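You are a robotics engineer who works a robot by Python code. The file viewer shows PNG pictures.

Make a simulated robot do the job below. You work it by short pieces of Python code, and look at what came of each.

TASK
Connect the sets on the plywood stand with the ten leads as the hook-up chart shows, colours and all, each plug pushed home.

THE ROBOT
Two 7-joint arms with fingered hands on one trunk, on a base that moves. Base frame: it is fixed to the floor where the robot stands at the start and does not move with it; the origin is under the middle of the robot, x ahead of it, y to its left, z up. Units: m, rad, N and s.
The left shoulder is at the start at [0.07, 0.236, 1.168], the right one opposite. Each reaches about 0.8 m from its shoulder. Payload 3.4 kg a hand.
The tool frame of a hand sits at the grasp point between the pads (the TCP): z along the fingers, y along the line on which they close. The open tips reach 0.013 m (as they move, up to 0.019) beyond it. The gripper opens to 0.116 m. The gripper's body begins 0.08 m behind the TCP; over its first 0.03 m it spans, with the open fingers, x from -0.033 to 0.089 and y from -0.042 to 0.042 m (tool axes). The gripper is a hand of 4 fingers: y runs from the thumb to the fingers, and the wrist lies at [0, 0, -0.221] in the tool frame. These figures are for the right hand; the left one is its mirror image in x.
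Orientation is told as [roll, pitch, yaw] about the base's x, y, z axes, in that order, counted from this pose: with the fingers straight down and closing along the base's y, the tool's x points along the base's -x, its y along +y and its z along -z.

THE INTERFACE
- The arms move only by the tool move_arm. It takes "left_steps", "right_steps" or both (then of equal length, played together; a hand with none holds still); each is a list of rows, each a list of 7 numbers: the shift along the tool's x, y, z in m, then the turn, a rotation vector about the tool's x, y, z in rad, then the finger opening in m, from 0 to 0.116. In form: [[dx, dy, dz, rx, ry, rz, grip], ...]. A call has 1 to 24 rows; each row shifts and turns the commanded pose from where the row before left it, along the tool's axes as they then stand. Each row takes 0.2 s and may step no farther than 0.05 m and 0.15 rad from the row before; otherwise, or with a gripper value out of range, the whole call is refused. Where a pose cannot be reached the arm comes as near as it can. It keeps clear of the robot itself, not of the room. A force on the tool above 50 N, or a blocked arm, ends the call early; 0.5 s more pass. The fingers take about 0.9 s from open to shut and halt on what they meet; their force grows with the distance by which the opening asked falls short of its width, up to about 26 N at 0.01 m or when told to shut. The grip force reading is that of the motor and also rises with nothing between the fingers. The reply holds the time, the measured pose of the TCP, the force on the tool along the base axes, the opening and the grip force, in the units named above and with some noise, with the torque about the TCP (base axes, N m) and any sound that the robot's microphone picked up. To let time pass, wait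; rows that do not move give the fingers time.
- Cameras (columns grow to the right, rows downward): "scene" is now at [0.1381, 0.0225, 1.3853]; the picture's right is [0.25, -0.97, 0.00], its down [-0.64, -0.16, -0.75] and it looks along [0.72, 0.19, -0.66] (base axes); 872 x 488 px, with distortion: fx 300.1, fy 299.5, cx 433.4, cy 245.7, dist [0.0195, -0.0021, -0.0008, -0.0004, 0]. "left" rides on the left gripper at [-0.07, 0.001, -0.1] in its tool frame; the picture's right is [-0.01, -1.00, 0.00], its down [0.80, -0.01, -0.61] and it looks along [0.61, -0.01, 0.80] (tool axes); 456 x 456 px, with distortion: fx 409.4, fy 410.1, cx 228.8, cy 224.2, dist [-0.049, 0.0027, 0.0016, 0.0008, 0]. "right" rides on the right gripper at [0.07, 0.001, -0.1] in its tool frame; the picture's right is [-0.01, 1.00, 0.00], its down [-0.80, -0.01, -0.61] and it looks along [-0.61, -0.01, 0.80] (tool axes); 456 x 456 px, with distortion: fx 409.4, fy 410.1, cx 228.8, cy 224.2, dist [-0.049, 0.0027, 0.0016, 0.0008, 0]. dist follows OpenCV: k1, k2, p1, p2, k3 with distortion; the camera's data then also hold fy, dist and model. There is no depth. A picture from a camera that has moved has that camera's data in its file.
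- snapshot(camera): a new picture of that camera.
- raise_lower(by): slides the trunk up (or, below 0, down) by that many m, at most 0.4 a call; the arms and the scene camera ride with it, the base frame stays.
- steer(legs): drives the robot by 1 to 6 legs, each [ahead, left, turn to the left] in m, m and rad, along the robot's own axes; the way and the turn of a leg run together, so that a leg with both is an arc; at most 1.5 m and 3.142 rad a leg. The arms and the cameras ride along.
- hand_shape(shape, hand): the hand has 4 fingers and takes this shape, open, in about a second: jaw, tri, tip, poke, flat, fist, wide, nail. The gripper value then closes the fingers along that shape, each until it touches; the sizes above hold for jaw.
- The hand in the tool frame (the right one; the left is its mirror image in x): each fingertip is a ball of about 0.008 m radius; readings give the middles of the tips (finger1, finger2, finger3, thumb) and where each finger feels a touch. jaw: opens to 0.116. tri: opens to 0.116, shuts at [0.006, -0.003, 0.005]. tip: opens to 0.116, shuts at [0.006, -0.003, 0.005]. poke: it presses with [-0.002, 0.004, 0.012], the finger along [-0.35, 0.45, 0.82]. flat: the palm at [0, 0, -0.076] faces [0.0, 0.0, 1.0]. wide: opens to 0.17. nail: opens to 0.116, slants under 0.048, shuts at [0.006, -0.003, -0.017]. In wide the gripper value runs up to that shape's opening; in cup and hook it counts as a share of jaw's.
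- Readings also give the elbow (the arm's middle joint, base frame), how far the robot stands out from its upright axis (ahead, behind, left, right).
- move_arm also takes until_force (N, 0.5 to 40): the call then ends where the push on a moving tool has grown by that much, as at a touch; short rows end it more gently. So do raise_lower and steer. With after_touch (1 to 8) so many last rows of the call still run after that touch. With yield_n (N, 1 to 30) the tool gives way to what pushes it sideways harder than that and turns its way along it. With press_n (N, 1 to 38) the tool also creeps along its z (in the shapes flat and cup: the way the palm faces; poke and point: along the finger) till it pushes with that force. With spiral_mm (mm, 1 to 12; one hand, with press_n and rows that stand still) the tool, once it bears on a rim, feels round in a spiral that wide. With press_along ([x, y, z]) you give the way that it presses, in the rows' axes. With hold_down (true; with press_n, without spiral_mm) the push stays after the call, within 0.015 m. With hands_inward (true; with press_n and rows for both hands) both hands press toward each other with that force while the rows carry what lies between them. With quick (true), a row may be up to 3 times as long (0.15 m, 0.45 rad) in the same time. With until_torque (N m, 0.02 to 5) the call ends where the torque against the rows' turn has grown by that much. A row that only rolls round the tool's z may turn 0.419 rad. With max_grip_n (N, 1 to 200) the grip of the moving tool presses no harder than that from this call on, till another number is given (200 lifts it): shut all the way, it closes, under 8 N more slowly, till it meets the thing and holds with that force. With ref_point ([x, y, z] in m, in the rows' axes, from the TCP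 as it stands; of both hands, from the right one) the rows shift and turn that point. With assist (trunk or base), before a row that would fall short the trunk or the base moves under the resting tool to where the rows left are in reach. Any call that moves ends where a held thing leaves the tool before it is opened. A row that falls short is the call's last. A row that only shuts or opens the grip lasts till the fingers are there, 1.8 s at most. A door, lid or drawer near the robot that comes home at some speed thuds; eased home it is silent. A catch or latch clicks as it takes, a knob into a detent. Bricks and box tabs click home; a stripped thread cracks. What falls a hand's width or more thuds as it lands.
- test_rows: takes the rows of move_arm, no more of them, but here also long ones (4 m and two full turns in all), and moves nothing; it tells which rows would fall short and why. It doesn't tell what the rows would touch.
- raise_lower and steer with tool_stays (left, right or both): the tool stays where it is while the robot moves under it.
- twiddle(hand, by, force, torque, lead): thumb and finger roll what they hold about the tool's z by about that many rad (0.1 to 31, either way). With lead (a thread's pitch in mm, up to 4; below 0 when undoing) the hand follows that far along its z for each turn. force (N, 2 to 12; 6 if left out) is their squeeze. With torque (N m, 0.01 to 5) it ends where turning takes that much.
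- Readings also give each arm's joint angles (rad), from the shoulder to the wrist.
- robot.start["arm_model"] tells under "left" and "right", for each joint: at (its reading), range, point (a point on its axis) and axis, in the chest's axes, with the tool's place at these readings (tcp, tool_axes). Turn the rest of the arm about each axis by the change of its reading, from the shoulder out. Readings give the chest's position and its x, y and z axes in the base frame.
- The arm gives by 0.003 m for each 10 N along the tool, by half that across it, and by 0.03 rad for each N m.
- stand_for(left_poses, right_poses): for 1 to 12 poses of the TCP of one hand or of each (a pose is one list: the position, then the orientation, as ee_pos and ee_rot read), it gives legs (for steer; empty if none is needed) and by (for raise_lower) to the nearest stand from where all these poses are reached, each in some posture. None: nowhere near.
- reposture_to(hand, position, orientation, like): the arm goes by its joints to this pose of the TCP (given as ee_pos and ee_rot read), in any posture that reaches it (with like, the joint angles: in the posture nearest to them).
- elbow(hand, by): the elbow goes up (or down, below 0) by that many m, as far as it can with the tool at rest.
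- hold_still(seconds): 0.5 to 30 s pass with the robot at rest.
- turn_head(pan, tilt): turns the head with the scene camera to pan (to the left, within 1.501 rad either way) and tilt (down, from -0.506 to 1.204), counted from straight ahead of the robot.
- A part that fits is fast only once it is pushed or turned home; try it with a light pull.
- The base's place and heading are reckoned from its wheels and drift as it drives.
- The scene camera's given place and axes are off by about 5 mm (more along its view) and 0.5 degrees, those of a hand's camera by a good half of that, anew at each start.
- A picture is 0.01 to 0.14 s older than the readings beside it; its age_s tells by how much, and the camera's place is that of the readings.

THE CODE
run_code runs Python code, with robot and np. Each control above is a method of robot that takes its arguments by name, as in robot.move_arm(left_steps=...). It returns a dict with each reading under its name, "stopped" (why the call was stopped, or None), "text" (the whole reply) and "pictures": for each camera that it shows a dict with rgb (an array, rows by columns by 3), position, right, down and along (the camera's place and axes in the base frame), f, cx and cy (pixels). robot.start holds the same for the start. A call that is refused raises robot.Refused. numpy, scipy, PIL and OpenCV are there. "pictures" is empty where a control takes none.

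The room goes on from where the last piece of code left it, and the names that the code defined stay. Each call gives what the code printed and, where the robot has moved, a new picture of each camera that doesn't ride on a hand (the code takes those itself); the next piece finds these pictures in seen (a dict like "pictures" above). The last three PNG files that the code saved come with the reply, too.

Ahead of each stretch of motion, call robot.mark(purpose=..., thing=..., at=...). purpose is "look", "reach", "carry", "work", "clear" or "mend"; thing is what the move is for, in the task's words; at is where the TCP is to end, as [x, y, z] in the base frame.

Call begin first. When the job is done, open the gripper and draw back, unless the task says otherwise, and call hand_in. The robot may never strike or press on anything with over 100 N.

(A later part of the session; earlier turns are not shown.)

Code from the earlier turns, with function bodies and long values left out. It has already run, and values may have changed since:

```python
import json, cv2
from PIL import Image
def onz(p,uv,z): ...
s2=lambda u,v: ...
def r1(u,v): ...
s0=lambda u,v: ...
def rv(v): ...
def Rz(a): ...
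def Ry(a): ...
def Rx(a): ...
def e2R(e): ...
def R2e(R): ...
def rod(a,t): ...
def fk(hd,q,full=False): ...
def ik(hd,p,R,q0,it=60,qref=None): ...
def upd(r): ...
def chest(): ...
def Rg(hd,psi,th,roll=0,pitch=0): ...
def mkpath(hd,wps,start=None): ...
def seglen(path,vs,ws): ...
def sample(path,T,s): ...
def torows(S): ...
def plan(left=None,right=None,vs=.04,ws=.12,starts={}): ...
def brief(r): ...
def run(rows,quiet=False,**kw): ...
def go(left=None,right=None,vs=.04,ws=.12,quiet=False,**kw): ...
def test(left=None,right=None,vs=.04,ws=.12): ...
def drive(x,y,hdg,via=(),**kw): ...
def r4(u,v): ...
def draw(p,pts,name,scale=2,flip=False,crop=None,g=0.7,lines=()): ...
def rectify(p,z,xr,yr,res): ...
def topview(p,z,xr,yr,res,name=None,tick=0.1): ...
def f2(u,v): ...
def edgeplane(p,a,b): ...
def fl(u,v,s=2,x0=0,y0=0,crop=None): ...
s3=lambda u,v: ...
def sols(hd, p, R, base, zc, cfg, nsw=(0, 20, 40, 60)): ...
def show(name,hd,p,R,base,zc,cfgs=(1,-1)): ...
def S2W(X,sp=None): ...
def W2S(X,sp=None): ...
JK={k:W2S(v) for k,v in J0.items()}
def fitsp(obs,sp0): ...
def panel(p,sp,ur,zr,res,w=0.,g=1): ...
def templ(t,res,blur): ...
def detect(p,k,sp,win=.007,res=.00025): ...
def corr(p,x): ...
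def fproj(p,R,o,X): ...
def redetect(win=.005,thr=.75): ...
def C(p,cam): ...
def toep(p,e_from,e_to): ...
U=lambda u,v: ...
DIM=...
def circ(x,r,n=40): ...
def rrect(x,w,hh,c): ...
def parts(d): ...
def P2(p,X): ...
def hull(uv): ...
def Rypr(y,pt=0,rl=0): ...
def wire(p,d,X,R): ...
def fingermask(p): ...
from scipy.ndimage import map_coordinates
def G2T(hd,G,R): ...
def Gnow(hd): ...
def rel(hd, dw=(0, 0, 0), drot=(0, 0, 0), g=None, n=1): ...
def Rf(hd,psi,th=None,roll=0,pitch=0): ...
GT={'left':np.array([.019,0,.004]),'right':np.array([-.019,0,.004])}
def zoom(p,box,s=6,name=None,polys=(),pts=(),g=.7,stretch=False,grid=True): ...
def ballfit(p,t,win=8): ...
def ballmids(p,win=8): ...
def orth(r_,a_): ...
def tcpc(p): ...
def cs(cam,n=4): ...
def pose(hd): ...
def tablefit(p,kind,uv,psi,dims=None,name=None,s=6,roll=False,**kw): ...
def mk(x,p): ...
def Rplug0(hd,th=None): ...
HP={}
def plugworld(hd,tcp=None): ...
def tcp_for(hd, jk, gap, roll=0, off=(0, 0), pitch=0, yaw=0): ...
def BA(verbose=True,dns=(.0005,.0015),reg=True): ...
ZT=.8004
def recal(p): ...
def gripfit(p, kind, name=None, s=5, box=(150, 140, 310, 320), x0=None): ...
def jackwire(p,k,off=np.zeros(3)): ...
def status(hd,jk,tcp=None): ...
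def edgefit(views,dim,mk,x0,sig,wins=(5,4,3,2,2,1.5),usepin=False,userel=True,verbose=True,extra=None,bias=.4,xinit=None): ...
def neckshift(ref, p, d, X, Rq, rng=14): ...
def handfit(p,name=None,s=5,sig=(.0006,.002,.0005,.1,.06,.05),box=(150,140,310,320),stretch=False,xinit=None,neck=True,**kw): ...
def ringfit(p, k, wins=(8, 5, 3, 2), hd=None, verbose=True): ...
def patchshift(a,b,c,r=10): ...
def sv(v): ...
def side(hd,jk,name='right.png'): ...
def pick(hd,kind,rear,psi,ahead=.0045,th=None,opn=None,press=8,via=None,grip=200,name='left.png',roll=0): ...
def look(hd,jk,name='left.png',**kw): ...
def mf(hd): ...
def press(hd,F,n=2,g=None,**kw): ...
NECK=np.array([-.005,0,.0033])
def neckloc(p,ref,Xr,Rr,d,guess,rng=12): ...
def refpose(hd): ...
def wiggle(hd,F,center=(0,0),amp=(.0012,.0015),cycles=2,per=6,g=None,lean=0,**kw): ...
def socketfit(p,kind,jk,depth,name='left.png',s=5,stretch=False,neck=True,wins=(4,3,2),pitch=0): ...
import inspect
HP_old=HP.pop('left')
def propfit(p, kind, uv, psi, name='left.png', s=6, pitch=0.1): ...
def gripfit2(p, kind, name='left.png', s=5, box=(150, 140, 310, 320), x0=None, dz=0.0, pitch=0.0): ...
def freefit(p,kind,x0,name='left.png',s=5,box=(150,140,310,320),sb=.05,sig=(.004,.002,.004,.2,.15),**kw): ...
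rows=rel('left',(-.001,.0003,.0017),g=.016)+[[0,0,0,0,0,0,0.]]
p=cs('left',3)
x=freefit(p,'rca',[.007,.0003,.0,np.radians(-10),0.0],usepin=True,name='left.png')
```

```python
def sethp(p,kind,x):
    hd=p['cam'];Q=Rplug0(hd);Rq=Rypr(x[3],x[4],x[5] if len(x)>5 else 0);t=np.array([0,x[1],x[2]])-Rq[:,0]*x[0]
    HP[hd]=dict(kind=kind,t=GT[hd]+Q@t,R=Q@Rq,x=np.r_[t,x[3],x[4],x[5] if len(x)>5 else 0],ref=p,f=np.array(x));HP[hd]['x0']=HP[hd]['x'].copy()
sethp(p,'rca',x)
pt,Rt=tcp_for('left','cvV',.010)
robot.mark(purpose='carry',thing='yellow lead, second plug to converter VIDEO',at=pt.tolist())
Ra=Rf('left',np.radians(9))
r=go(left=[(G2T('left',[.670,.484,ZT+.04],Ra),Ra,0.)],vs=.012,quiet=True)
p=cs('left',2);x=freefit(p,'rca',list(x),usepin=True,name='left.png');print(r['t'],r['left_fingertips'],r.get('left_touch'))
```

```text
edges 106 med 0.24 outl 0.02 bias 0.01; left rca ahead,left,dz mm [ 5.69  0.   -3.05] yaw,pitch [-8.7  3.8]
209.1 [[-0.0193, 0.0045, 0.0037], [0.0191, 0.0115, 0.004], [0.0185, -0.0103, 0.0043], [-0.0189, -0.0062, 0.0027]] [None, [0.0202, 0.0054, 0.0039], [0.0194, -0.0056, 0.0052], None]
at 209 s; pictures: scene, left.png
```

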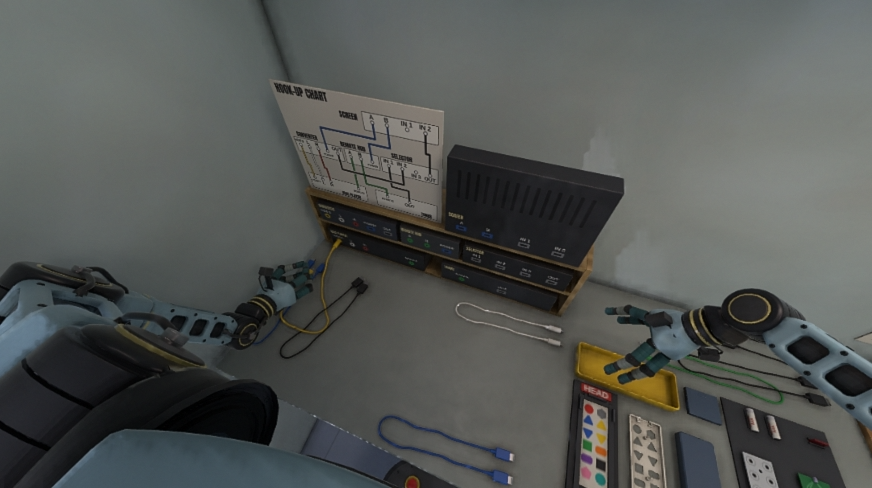

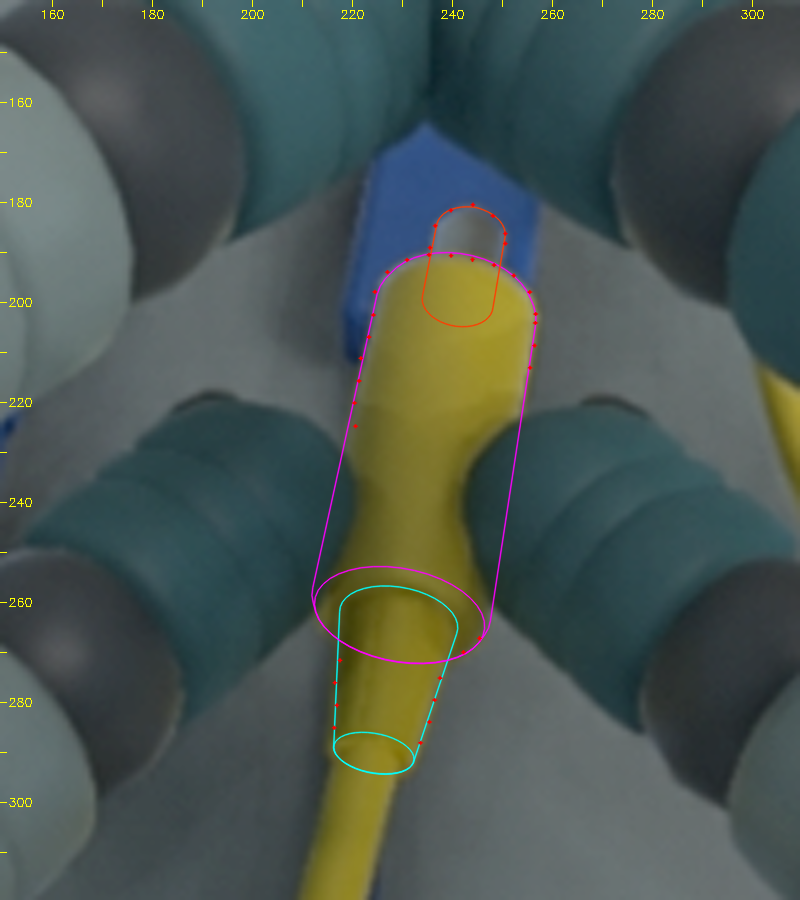

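```python
def waist(p,kind,ch=None):
    # visible width of the plug between the lower tips (px) and its middle
    im=cv2.GaussianBlur(p['rgb'].astype(np.float32),(0,0),.5);teal=im[228:250,185:200].reshape(-1,3).mean(0);best=[]
    for v in range(230,252):
        row=im[v-1:v+2,205:260].mean(0);c=np.log(row+6);c=c-c.mean(1,keepdims=True);t=np.log(teal+6);t-=t.mean();m=c[24:30].mean(0);f=(c-t)@(m-t)/((m-t)@(m-t))
        i=27
        while i>0 and f[i]>.5:i-=1
        j=27
        while j<54 and f[j]>.5:j+=1
        a=i+(.5-f[i])/(f[i+1]-f[i]);b=j-(.5-f[j])/(f[j-1]-f[j]);best.append((a+205,b+205))
    B=np.array(best);k=np.ones(3)/3;a=np.convolve(B[:,0],k,'valid').max();b=np.convolve(B[:,1],k,'valid').min()
    return b-a,(a+b)/2
print(waist(HP_old['ref'],'rca'),waist(HP['left']['ref'],'rca'),waist(p,'rca'))
x=freefit(p,'rca',[.007,0,-.0014,np.radians(-8.7),.05],sig=(.004,.002,.0002,.2,.15),sb=.3,usepin=True,name=None);sethp(p,'rca',x)
pt,Rt=tcp_for('left','cvV',.008)
r=go(left=[(pt+sv([-.03,0,-.012]),Rt,0.),(pt,Rt,0.)],vs=.025)
p=cs('left',3);print(waist(p,'rca'));x=freefit(p,'rca',list(x),sig=(.004,.002,.0004,.2,.15),sb=.3,usepin=True);sethp(p,'rca',x);e=status('left','cvV');print(ringfit(p,'cvV'))
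zoom(p,(150,130,310,310),5,'left.png',wire(p,DIM['rca'],*plugworld('left')[:2])+jackwire(p,'cvV'));
```

```text
(np.float64(16.843602498372377), np.float64(231.12082163492838)) (np.float64(23.389612833658873), np.float64(231.65895334879556)) (np.float64(21.694254557291657), np.float64(231.82216898600257))
edges 107 med 0.24 outl 0.01 bias -0.08; left rca ahead,left,dz mm [ 6.66 -0.13 -1.43] yaw,pitch [-8.6  5.1]
t=210.9 stopped=None
 l p=[0.7791, 0.4953, 0.9539] e=[-0.053, -1.339, 0.283] F=[0.1, -0.5, -2.0] gap=0.0031 gf=10.1 elb=[0.3719, 0.4263, 1.2382] q=[0.28, 1.38, -1.15, 1.44, -1.25, -0.69, -1.84]
 r p=[0.7881, -0.2623, 0.9209] e=[0.001, -0.525, 1.657] F=[-1.1, -0.1, -0.2] gap=0.1159 gf=0.0 elb=[0.5337, -0.4894, 1.2204] q=[1.1, 0.81, -1.48, 1.28, 1.87, -1.08, -2.95]
  >> left_touch: [-, [0.0199, 0.0063, 0.0038], [0.02, -0.0057, 0.0053], -] | left joints allow a turn about the tool's z of: [1.047, -4.887]
(np.float64(21.191614786783873), np.float64(232.33694712320963))
edges 113 med 0.23 outl 0.12 bias -0.02; left rca ahead,left,dz mm [ 7.45 -0.18 -1.52] yaw,pitch [-6.9  0.8]
tip-jack mm (in,left,up) [-9.88  0.12 -0.42] ypr [ 1.8 -4.2 -0.1]
ring shift px [0.09 1.13] n 19 med 0.19
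[0.0908 1.1288]
at 211 s; pictures: scene, left.png
```

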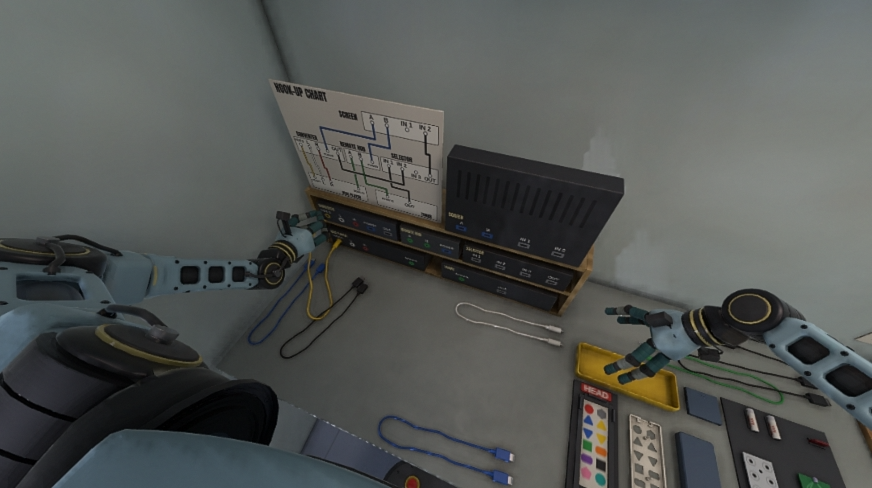

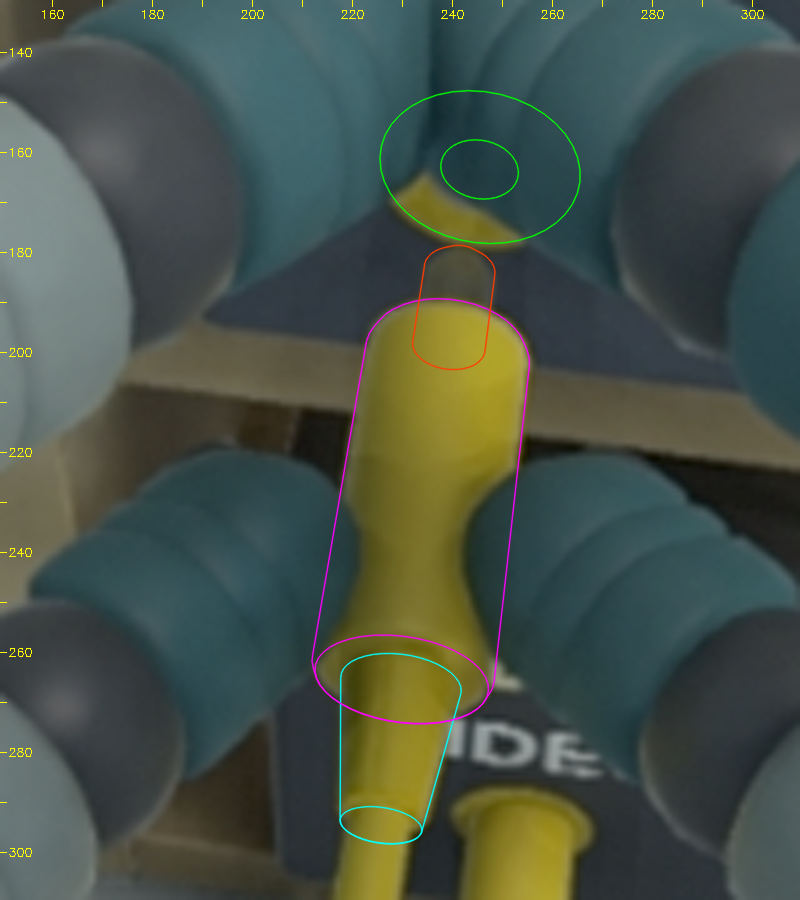

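```python
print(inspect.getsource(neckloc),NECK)
x=freefit(p,'rca',[.0066,0,-.0016,np.radians(-7),.08],sig=(.004,.002,.0002,.2,.15),sb=.3,usepin=True,name='left.png',s=7,box=(175,165,290,310))
B=cs('right',10);c=P2(B,S2W(JK['cvV']))[0];sethp(p,'rca',x)
im=zoom(B,(c[0]-15,c[1]-25,c[0]+45,c[1]+25),14,None,jackwire(B,'cvV')[:1]+jackwire(B,'cvL')[:1]+jackwire(B,'cvR')[:1]+wire(B,DIM['rca'],*plugworld('left')[:2])[:3],grid=False)
im2=zoom(B,(c[0]-15,c[1]-25,c[0]+45,c[1]+25),14,None,grid=False)
Image.fromarray(np.ascontiguousarray(np.hstack([im,im2])[::-1,::-1])).save('right.png')
```

```text
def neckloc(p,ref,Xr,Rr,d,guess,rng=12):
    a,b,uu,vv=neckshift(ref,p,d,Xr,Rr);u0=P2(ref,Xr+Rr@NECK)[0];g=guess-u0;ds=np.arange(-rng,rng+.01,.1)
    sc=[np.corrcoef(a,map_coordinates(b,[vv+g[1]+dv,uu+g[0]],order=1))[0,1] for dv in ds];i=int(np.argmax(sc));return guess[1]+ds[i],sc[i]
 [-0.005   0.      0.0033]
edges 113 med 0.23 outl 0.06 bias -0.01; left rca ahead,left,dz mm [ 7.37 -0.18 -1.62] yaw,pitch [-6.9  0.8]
at 211 s; pictures: left.png, right.png
```

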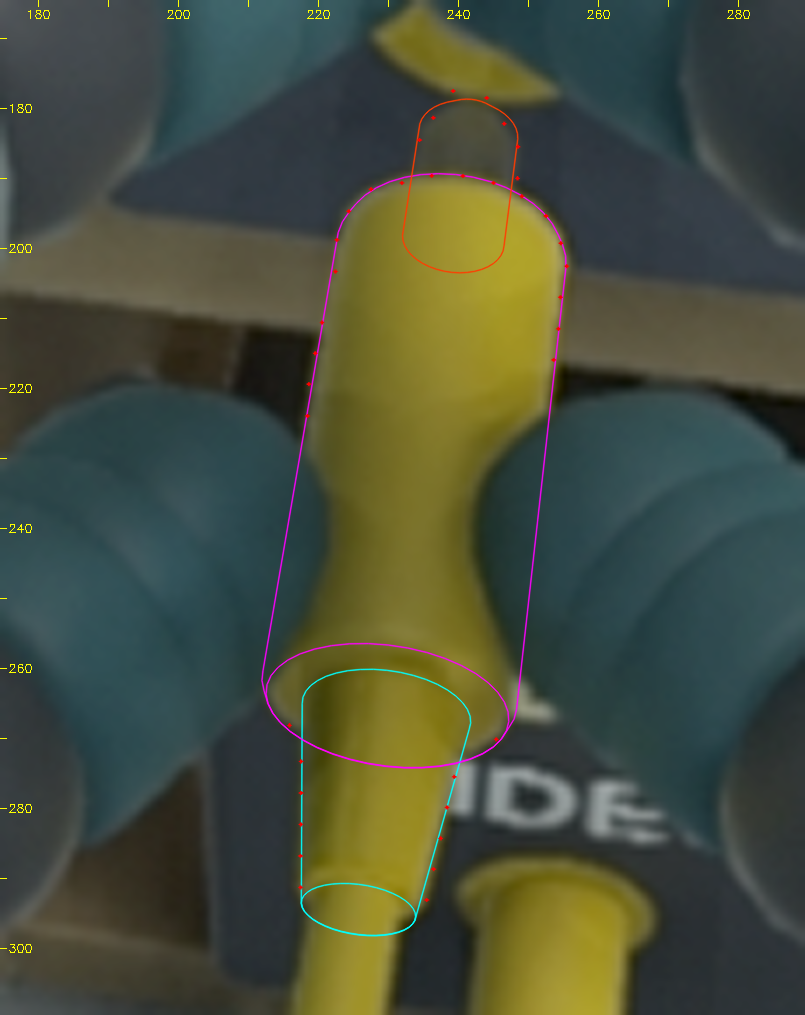

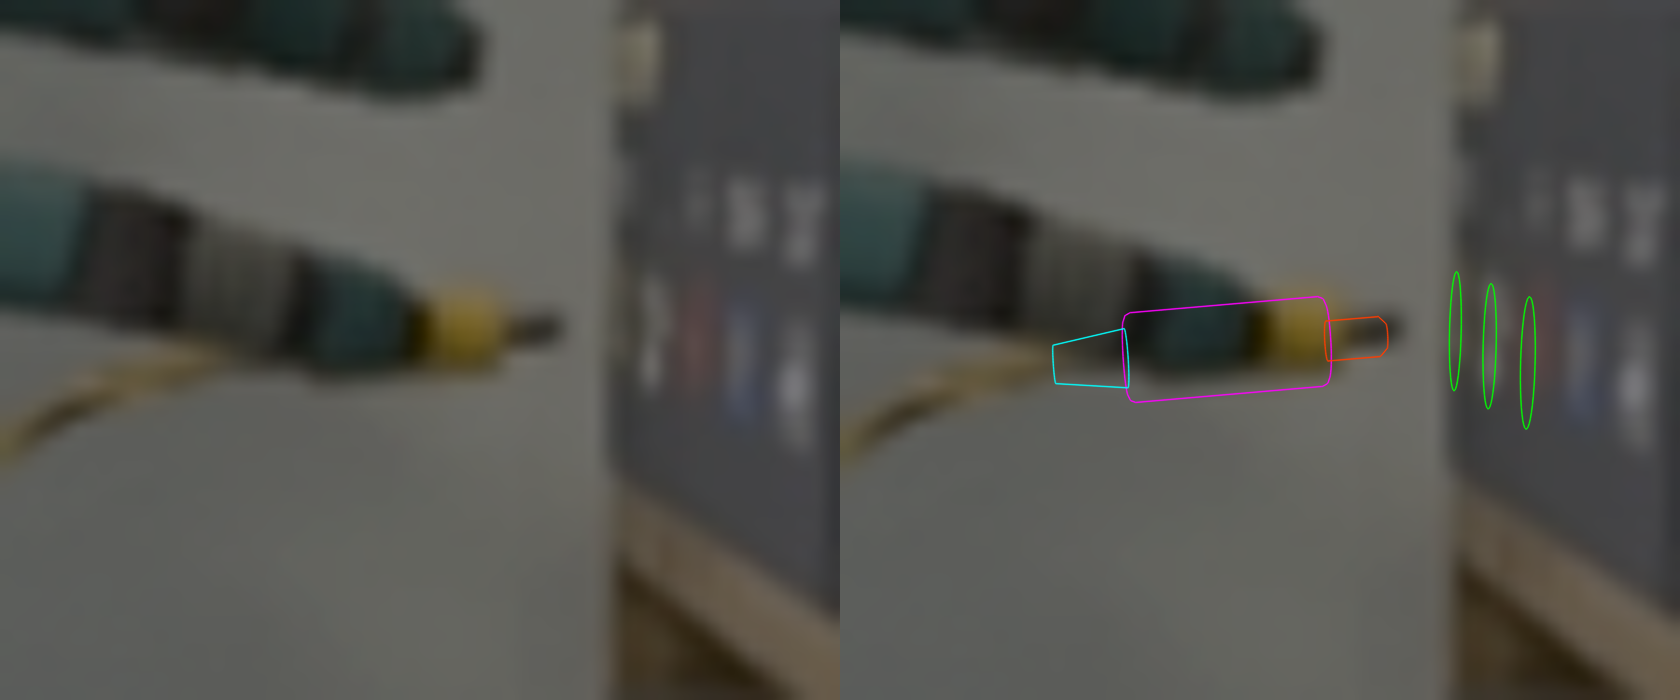

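```python
def neckend(p,d,X,R,win=4):
    # shift (px, along the image's rows) of the neck's rear top edge against its prediction
    im=cv2.GaussianBlur(np.log(p['rgb'].astype(np.float32).sum(2)+10),(0,0),.4)
    up=R.T@(np.array(p['position'])-X);a0=np.arctan2(up[1],up[2]);a=a0+np.linspace(-.8,.8,9)
    q=P2(p,np.c_[np.full(9,-d['Lr']),d['r1']*np.sin(a),d['r1']*np.cos(a)]@R.T+X);ts=np.arange(-win-.5,win+.51,.125)
    pr=np.array([map_coordinates(im,[q[:,1]+t,q[:,0]],order=3).mean() for t in ts]);g=pr[8:]-pr[:-8];t=ts[4:-4]
    g=g-np.median(g);ag=abs(g);pk=[i for i in range(1,len(g)-1) if ag[i]>=ag[i-1] and ag[i]>ag[i+1] and ag[i]>.55*ag.max()]
    if not pk: return None,0,q[4]
    return t[pk[0]],g[pk[0]],q[4]
def freefit(p,kind,x0,name='left.png',s=5,box=(150,140,310,320),sb=.3,sig=(.004,.002,.0004,.2,.15,1e-5),neck=True,jk=None,stretch=False,**kw):
    hd=p['cam'];d=DIM[kind];o,R=p['tcp'];Q=Rplug0(hd);x0=(list(x0)+[0])[:6];sig=(list(sig)+[1e-5])[:6]
    def mk(x,p):
        Rq=Rypr(*x[3:6]);t=np.array([0,x[1],x[2]])-Rq[:,0]*x[0];return d,o+R@(GT[hd]+Q@t),R@Q@Rq
    x,M=edgefit([p],None,mk,x0,sig,wins=(5,4,3,2),bias=sb,verbose=False,**kw);ex=None
    if neck:
        t,g,q=neckend(p,*mk(x,p));print('neck',t,'%.3f'%g,end='; ')
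        if t is not None and abs(g)>.025:
            _,X_,R_=mk(x,p);up=R_.T@(np.array(p['position'])-X_);a0=np.arctan2(up[1],up[2]);lp=np.array([-d['Lr'],d['r1']*np.sin(a0),d['r1']*np.cos(a0)])
            ex=lambda x:[((lambda m:P2(p,m[1]+m[2]@lp)[0,1])(mk(x,p))-q[1]-t)/.15]
    x,M=edgefit([p],None,mk,x0,sig,wins=(3,2,1.5),bias=sb,xinit=x,extra=ex,**kw)
    print(hd,kind,'ahead,left,dz mm',np.round(x[:3]*1e3,2),'ypr',np.round(np.degrees(x[3:]),1))
    if name: zoom(p,box,s,name,wire(p,*mk(x,p))+(jackwire(p,jk) if jk else []),[(m[6],(255,0,0)) for m in M[::3]],stretch=stretch)
    return x
x=freefit(HP_old['ref'],'rca',[.008,0,-.0028,np.radians(-11.6),0],name=None)
x=freefit(p,'rca',[.0066,0,-.0016,np.radians(-7),.06],sig=(.004,.002,.0002,.2,.15),s=7,box=(175,165,290,310));sethp(p,'rca',x);e=status('left','cvV')
```

```text
neck 0.625 0.158; edges 92 med 0.27 outl 0.09 bias 0.07; left rca ahead,left,dz mm [ 7.67  0.13 -2.82] ypr [-11.7  -1.1   0. ]
neck -1.25 0.071; edges 89 med 0.22 outl 0.02 bias 0.19; left rca ahead,left,dz mm [ 6.95 -0.17 -1.59] ypr [-6.7  3.3 -0. ]
tip-jack mm (in,left,up) [-9.32  0.25 -1.82] ypr [ 2.  -1.6 -0.1]
at 211 s; pictures: left.png
```

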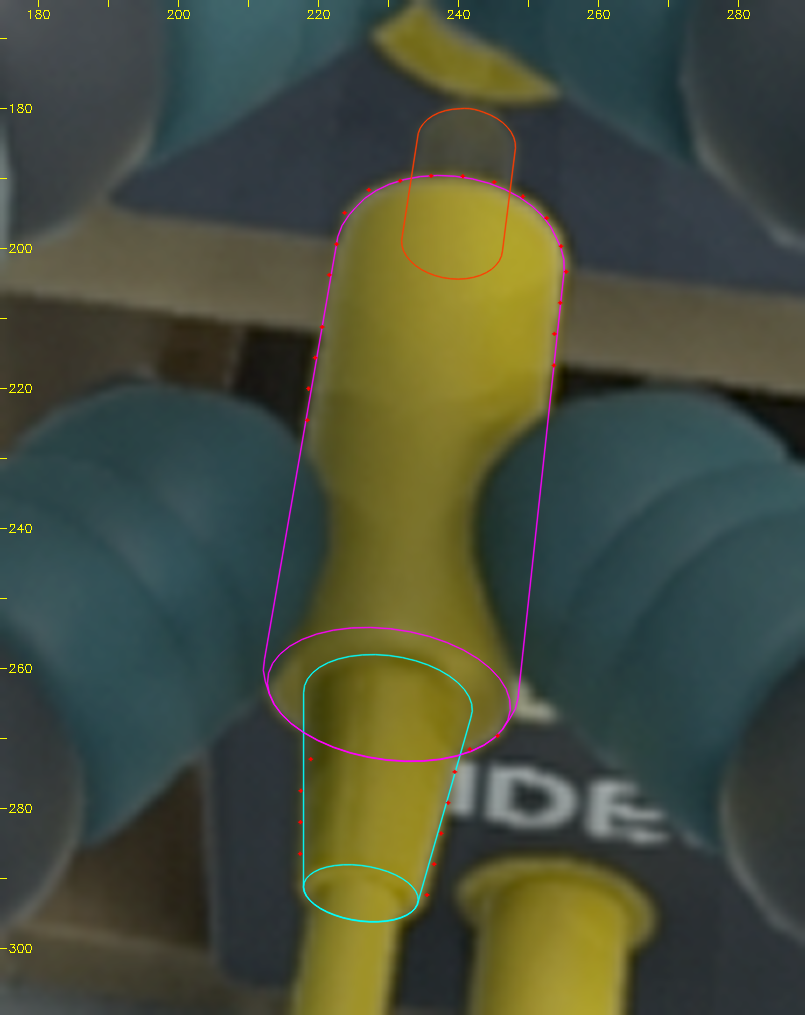

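```python
def ringoff(p,jk,verbose=True):
    x=ringfit(p,jk,verbose=verbose);J=JK[jk];u0=P2(p,S2W(J))[0];Jm=np.array([P2(p,S2W(J+v))[0]-u0 for v in np.eye(3)*1e-3]).T
    if x is None: return np.zeros(3),Jm
    S_=np.diag([1.,1,.5]);return S_@Jm.T@np.linalg.solve(Jm@S_@Jm.T,x)*1e-3,Jm
def dzw(w): return float(np.interp(w,[12,16.8,21.2,23.4,25.9,29,33],[-.0045,-.003,-.0016,-.0009,0,.0013,.003]))
def look2(hd,jk,name='left.png',n=3,stretch=False,**kw):
    p=cs(hd,n);H=HP[hd];f=H['f'].copy()
    if H['kind']=='rca': w=waist(p,'rca');f[2]=dzw(w[0]);print('waist %.1f'%w[0],end='; ')
    x=freefit(p,H['kind'],f,sig=(.002,.002,.0002,.1,.08,1e-5 if 'R' in DIM[H['kind']] else .05),name=None,**kw);sethp(p,H['kind'],x)
    e=status(hd,jk,p['tcp']);dd,Jm=ringoff(p,jk);e=e-dd
    print('  by ring',np.round(e*1e3,2),' if touching: up=%.2f'%(1e3*e[2]+(Jm[1,0]*e[0]*1e3)/Jm[1,2]))
    zoom(p,(160,135,300,310),5,name,wire(p,DIM[H['kind']],*plugworld(hd,p['tcp'])[:2])+jackwire(p,jk,dd),stretch=stretch)
    return p,e,dd
robot.mark(purpose='work',thing='yellow lead, second plug into converter VIDEO',at=tcp_for('left','cvV',-.0085)[0].tolist())
pt,Rt=tcp_for('left','cvV',.002,off=(0,-.0004))
r=go(left=[(pt,Rt,0.)],vs=.004,ws=.03,quiet=True)
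p,e,dd=look2('left','cvV');side('left','cvV');print(r['t'],r['left_wrist_force'])
```

```text
waist 20.5; neck -2.125 0.040; edges 86 med 0.28 outl 0.07 bias 0.21; left rca ahead,left,dz mm [ 6.88 -0.15 -1.8 ] ypr [-6.4  3.1 -0. ]
tip-jack mm (in,left,up) [-2.09  0.98  0.48] ypr [ 0.1 -0.4 -0.2]
ring shift px [-0.84  2.36] n 47 med 0.27
  by ring [-1.2   0.76  0.91]  if touching: up=-0.31
212.3 [0.4, -0.1, -0.6]
at 212 s; pictures: scene, left.png, right.png
```

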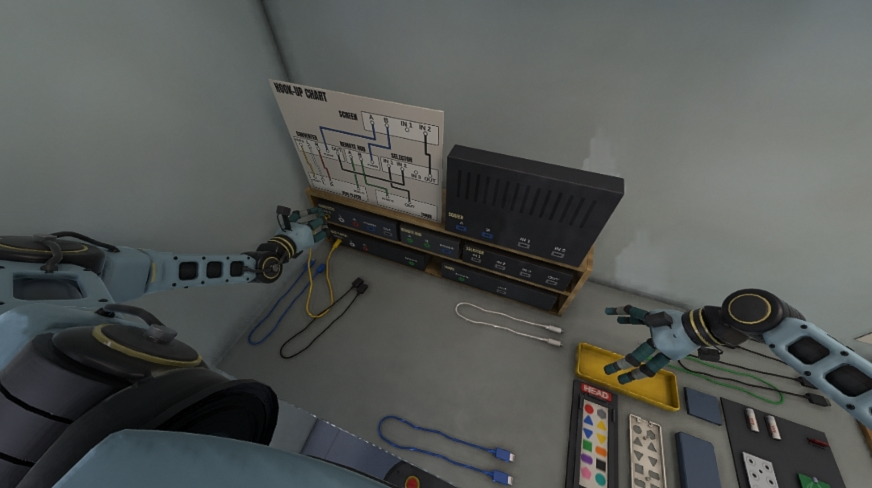

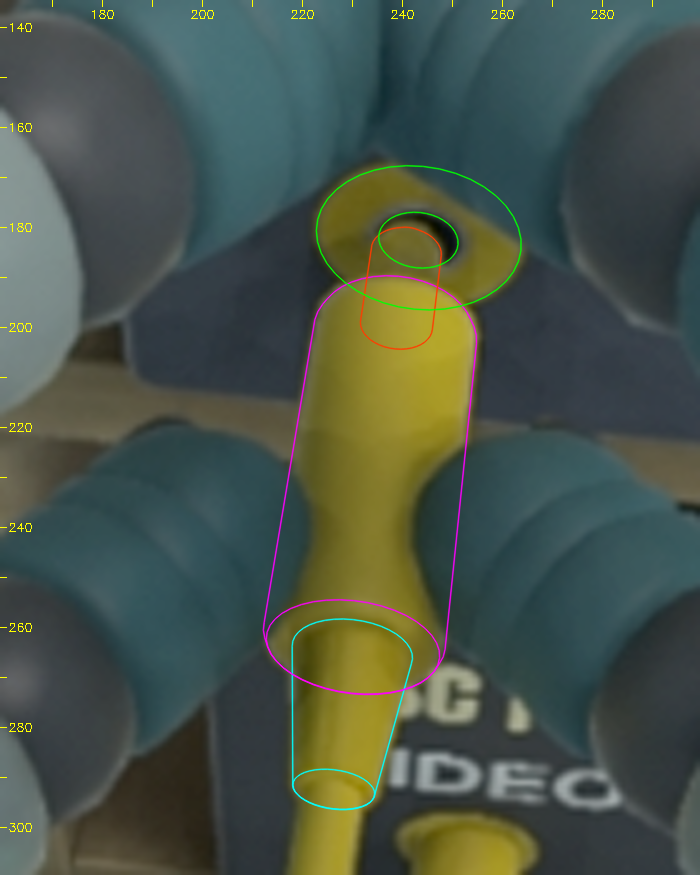

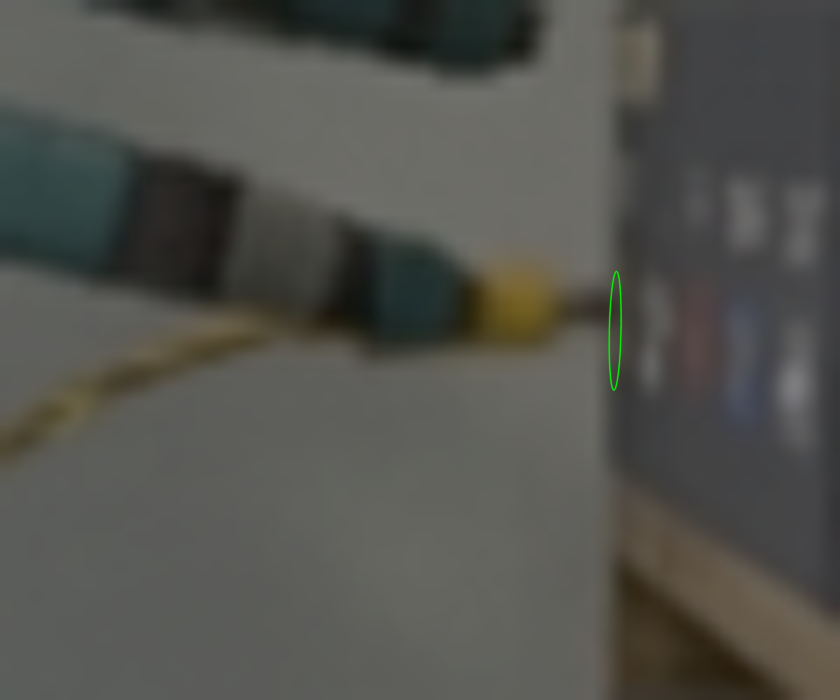

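```python
rows=rel('left',sv([.0005,-.0008,-.0009]))+rel('left',sv([.007,0,0]),n=5)
r=run({'left':rows},until_force=2.5)
p,e,dd=look2('left','cvV');side('left','cvV')
```

```text
t=213.8 stopped=stopped in row 5 (left hand): the force on the tool changed by as much as was asked; the commanded pose now lies on the row's line, as far along as the tool got
 l p=[0.7888, 0.4962, 0.9569] e=[-0.042, -1.313, 0.238] F=[-0.4, 0.2, -0.4] gap=0.0032 gf=10.1 elb=[0.374, 0.4253, 1.2445] q=[0.3, 1.38, -1.14, 1.41, -1.31, -0.61, -1.8]
 r p=[0.7881, -0.2623, 0.9208] e=[0.001, -0.525, 1.657] F=[-0.2, 0.0, -1.0] gap=0.1159 gf=0.1 elb=[0.5337, -0.4894, 1.2204] q=[1.1, 0.8, -1.48, 1.27, 1.87, -1.08, -2.95]
  >> left_touch: [-, [0.02, 0.0052, 0.0037], [0.0202, -0.0063, 0.0052], -] | left joints allow a turn about the tool's z of: [1.222, -4.712] | stopped in row 5 (left hand): the force on the tool changed by as much as was asked; the commanded pose now lies on the row's line, as far along as the tool got
waist 19.1; neck 0.25 0.057; edges 91 med 0.25 outl 0.10 bias 0.22; left rca ahead,left,dz mm [ 7.19 -0.33 -2.28] ypr [-4.7  3.4 -0. ]
tip-jack mm (in,left,up) [ 2.21 -0.02  0.56] ypr [ 2.   0.  -0.3]
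ring shift px [ 0.41 -3.3 ] n 67 med 0.44
  by ring [ 1.   -0.01 -0.01]  if touching: up=1.06
at 214 s; pictures: scene, left.png, right.png
```

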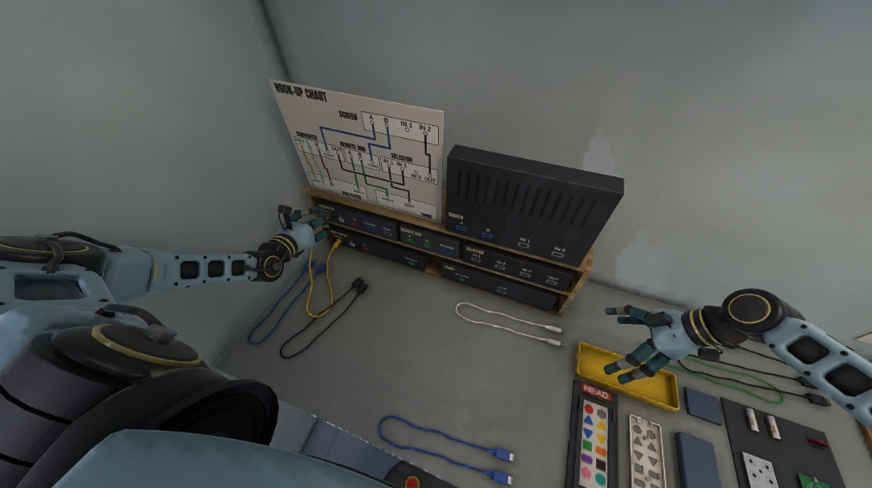

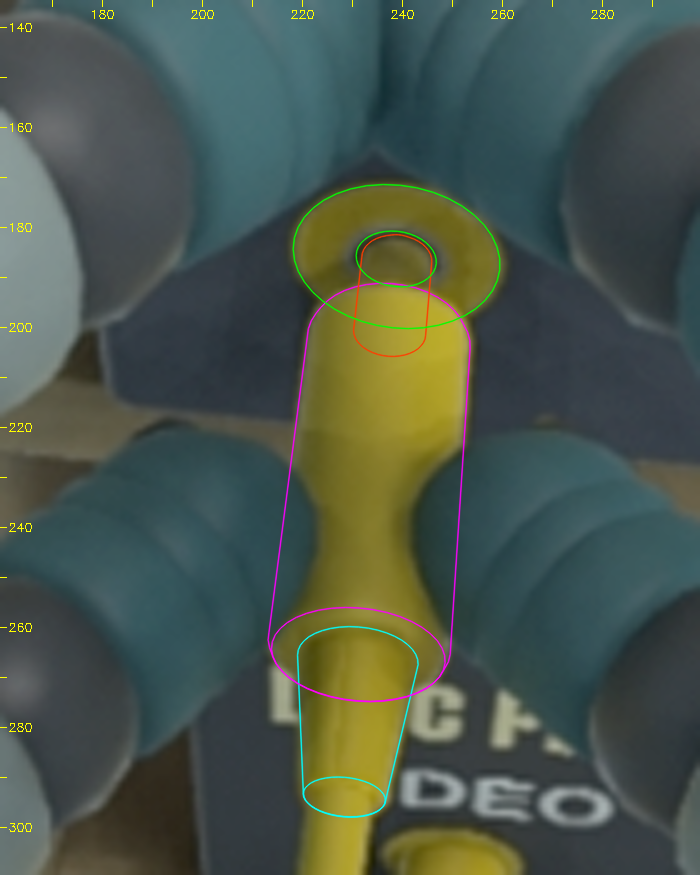

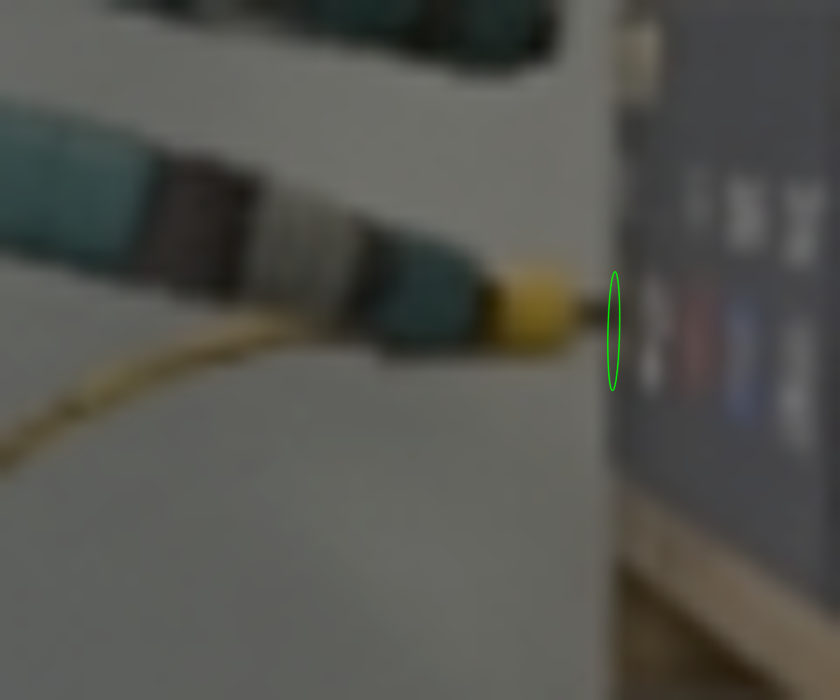

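```python
r=run({'left':rel('left',sv([0,.001,-.0002]),drot=(0,0,-np.radians(2)),g=0.)+[[0,0,0,0,0,0,0.]]},max_grip_n=200,quiet=True)
r=wiggle('left',8,center=(0,-.0004),amp=(.0008,.0008),cycles=1)
p=cs('left',3);print(waist(p,'rca'));g,x=socketfit(p,'rca','cvV',.004,neck=False);side('left','cvV')
```

```text
t=216.4 stopped=None
 l p=[0.7981, 0.496, 0.9555] e=[-0.048, -1.311, 0.207] F=[-7.5, -0.4, -0.2] gap=0.0000 gf=25.9 elb=[0.3791, 0.425, 1.2335] q=[0.33, 1.35, -1.13, 1.35, -1.43, -0.56, -1.71]
 r p=[0.7875, -0.262, 0.9213] e=[0.001, -0.525, 1.657] F=[-0.6, 0.5, 0.4] gap=0.1159 gf=0.0 elb=[0.5327, -0.4853, 1.2198] q=[1.1, 0.8, -1.48, 1.27, 1.87, -1.08, -2.95]
  >> left joints allow a turn about the tool's z of: [1.222, -4.712]
(np.float64(13.801844278971373), np.float64(230.30350494384763))
edges 54 med 0.38 outl 0.17 bias 0.16; ring [0.5159 0.5817] DEPTH 5.58 of 8.5 yaw -0.0 pitch 0.6
  G from rear face (ahead,left,up) mm [12.07  0.41  0.79]  G from socket axis [-19.54   0.35   1.01]
at 216 s; pictures: scene, left.png, right.png
```

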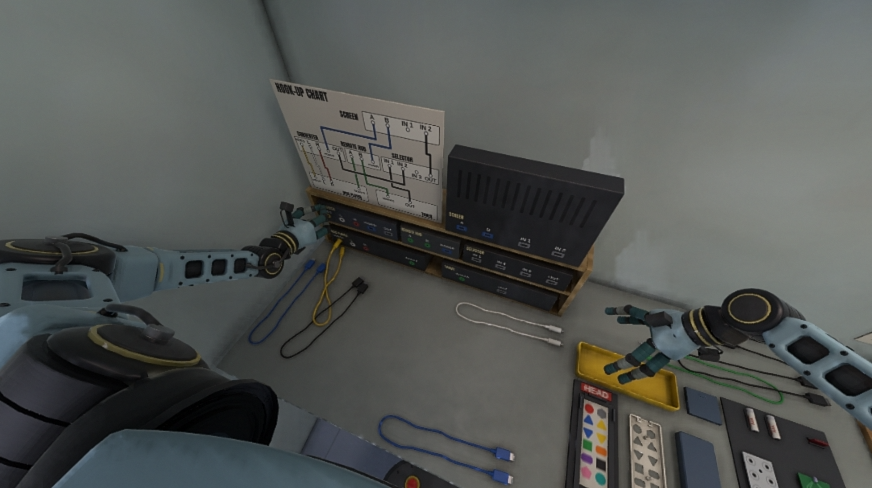

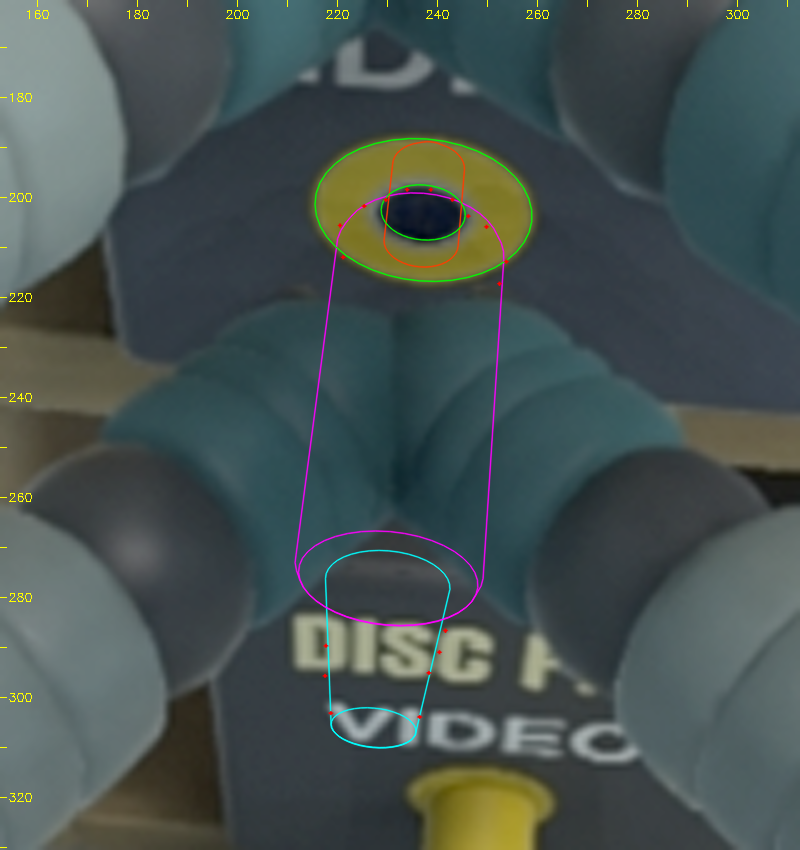

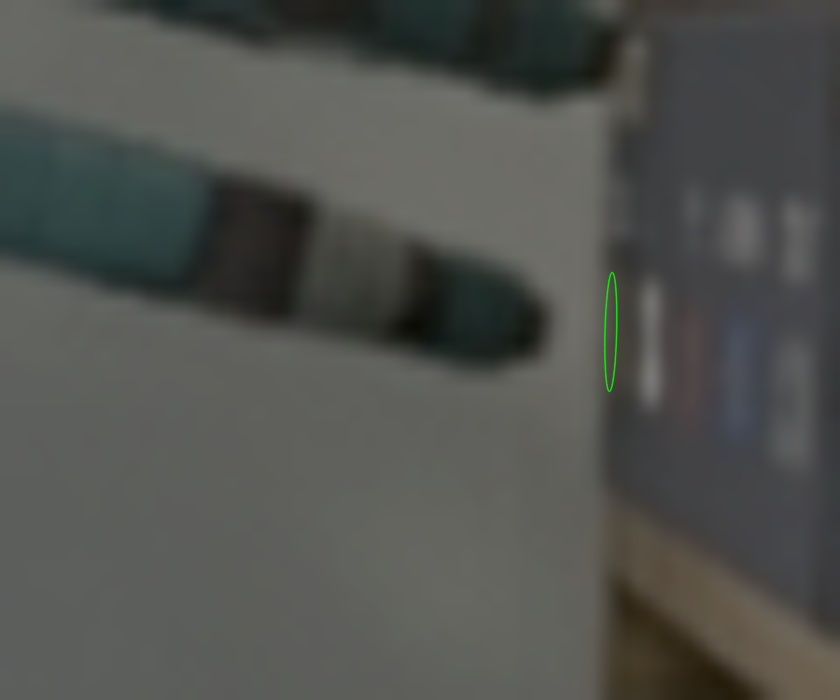

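```python
HP.pop('left',None)
ps=cs('scene',8);topview(ps,ZT+.004,(.42,.84),(.26,.58),.0005,'top.png',tick=.05)
pl=cs('left',6);zoom(pl,(0,0,456,456),2,'left.png')
B=cs('right',8);c=P2(B,np.array([.72,.47,ZT+.02]))[0]
im=zoom(B,(c[0]-70,c[1]-30,c[0]+110,c[1]+45),6,None,grid=False);Image.fromarray(np.ascontiguousarray(im[::-1,::-1])).save('right.png')
```

```text
at 216 s; pictures: top.png, left.png, right.png
```

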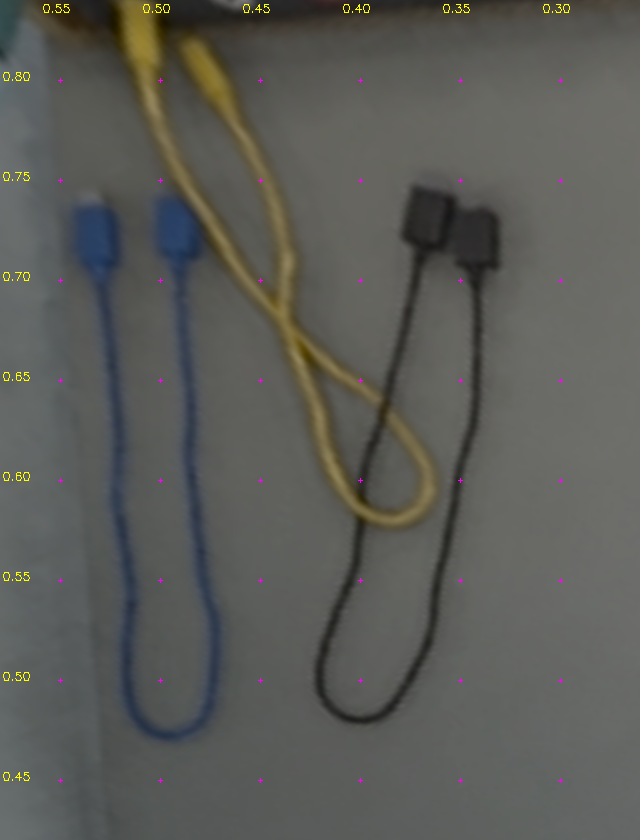

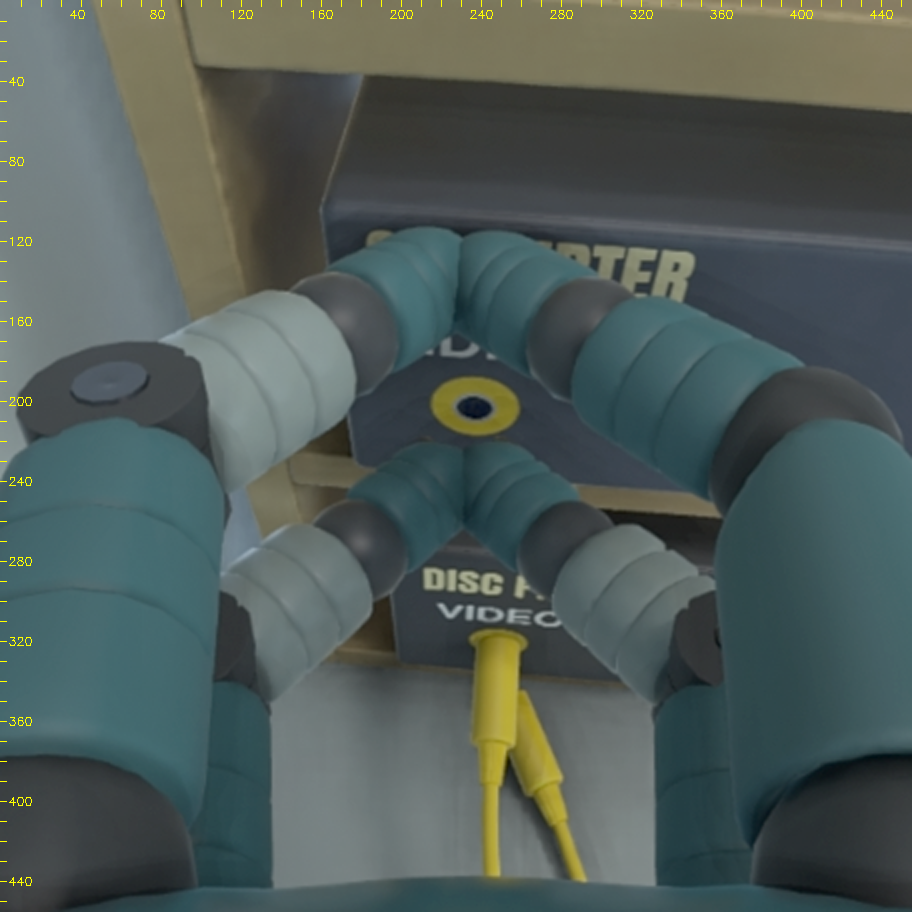

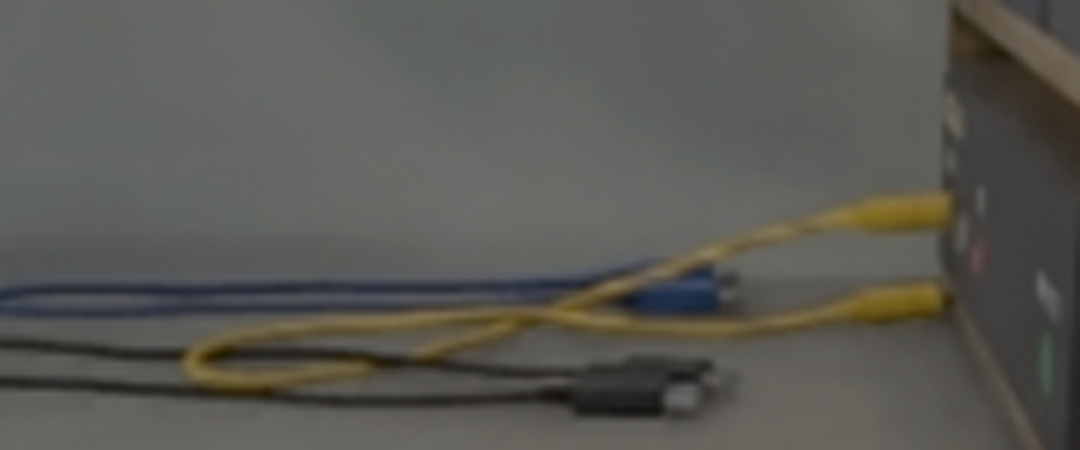

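```python
rear,psi=tablefit(pl,'rca',(272,392),np.radians(28),name='left.png')
for uv in [(280,412),(285,425),(290,438)]: print(uv,onz(pl,uv,ZT+.004))
# base board edge
for uv in [(290,341),(320,343),(200,333),(170,331)]: print(uv,W2S(onz(pl,uv,ZT)))
print(W2S(rear+Rz(psi)[:,0]*.037))
ps=cs('scene',10);c=P2(ps,S2W(np.array([0,-.07,.815])))[0];zoom(ps,(c[0]-45,c[1]-35,c[0]+45,c[1]+25),10,'bay.png');
```

```text
edges 97 med 0.15 outl 0.01 bias 0.08; rca rear [0.7892 0.4674 0.8065] psi 29.8
(280, 412) [0.7807 0.4617 0.8044]
(285, 425) [0.7743 0.4583 0.8044]
(290, 438) [0.7681 0.455  0.8044]
(290, 341) [0.0047 0.214  0.8004]
(320, 343) [0.0051 0.1949 0.8004]
(200, 333) [0.0047 0.2717 0.8004]
(170, 331) [0.0041 0.291  0.8004]
[0.0029 0.2409 0.8065]
at 216 s; pictures: left.png, bay.png
```

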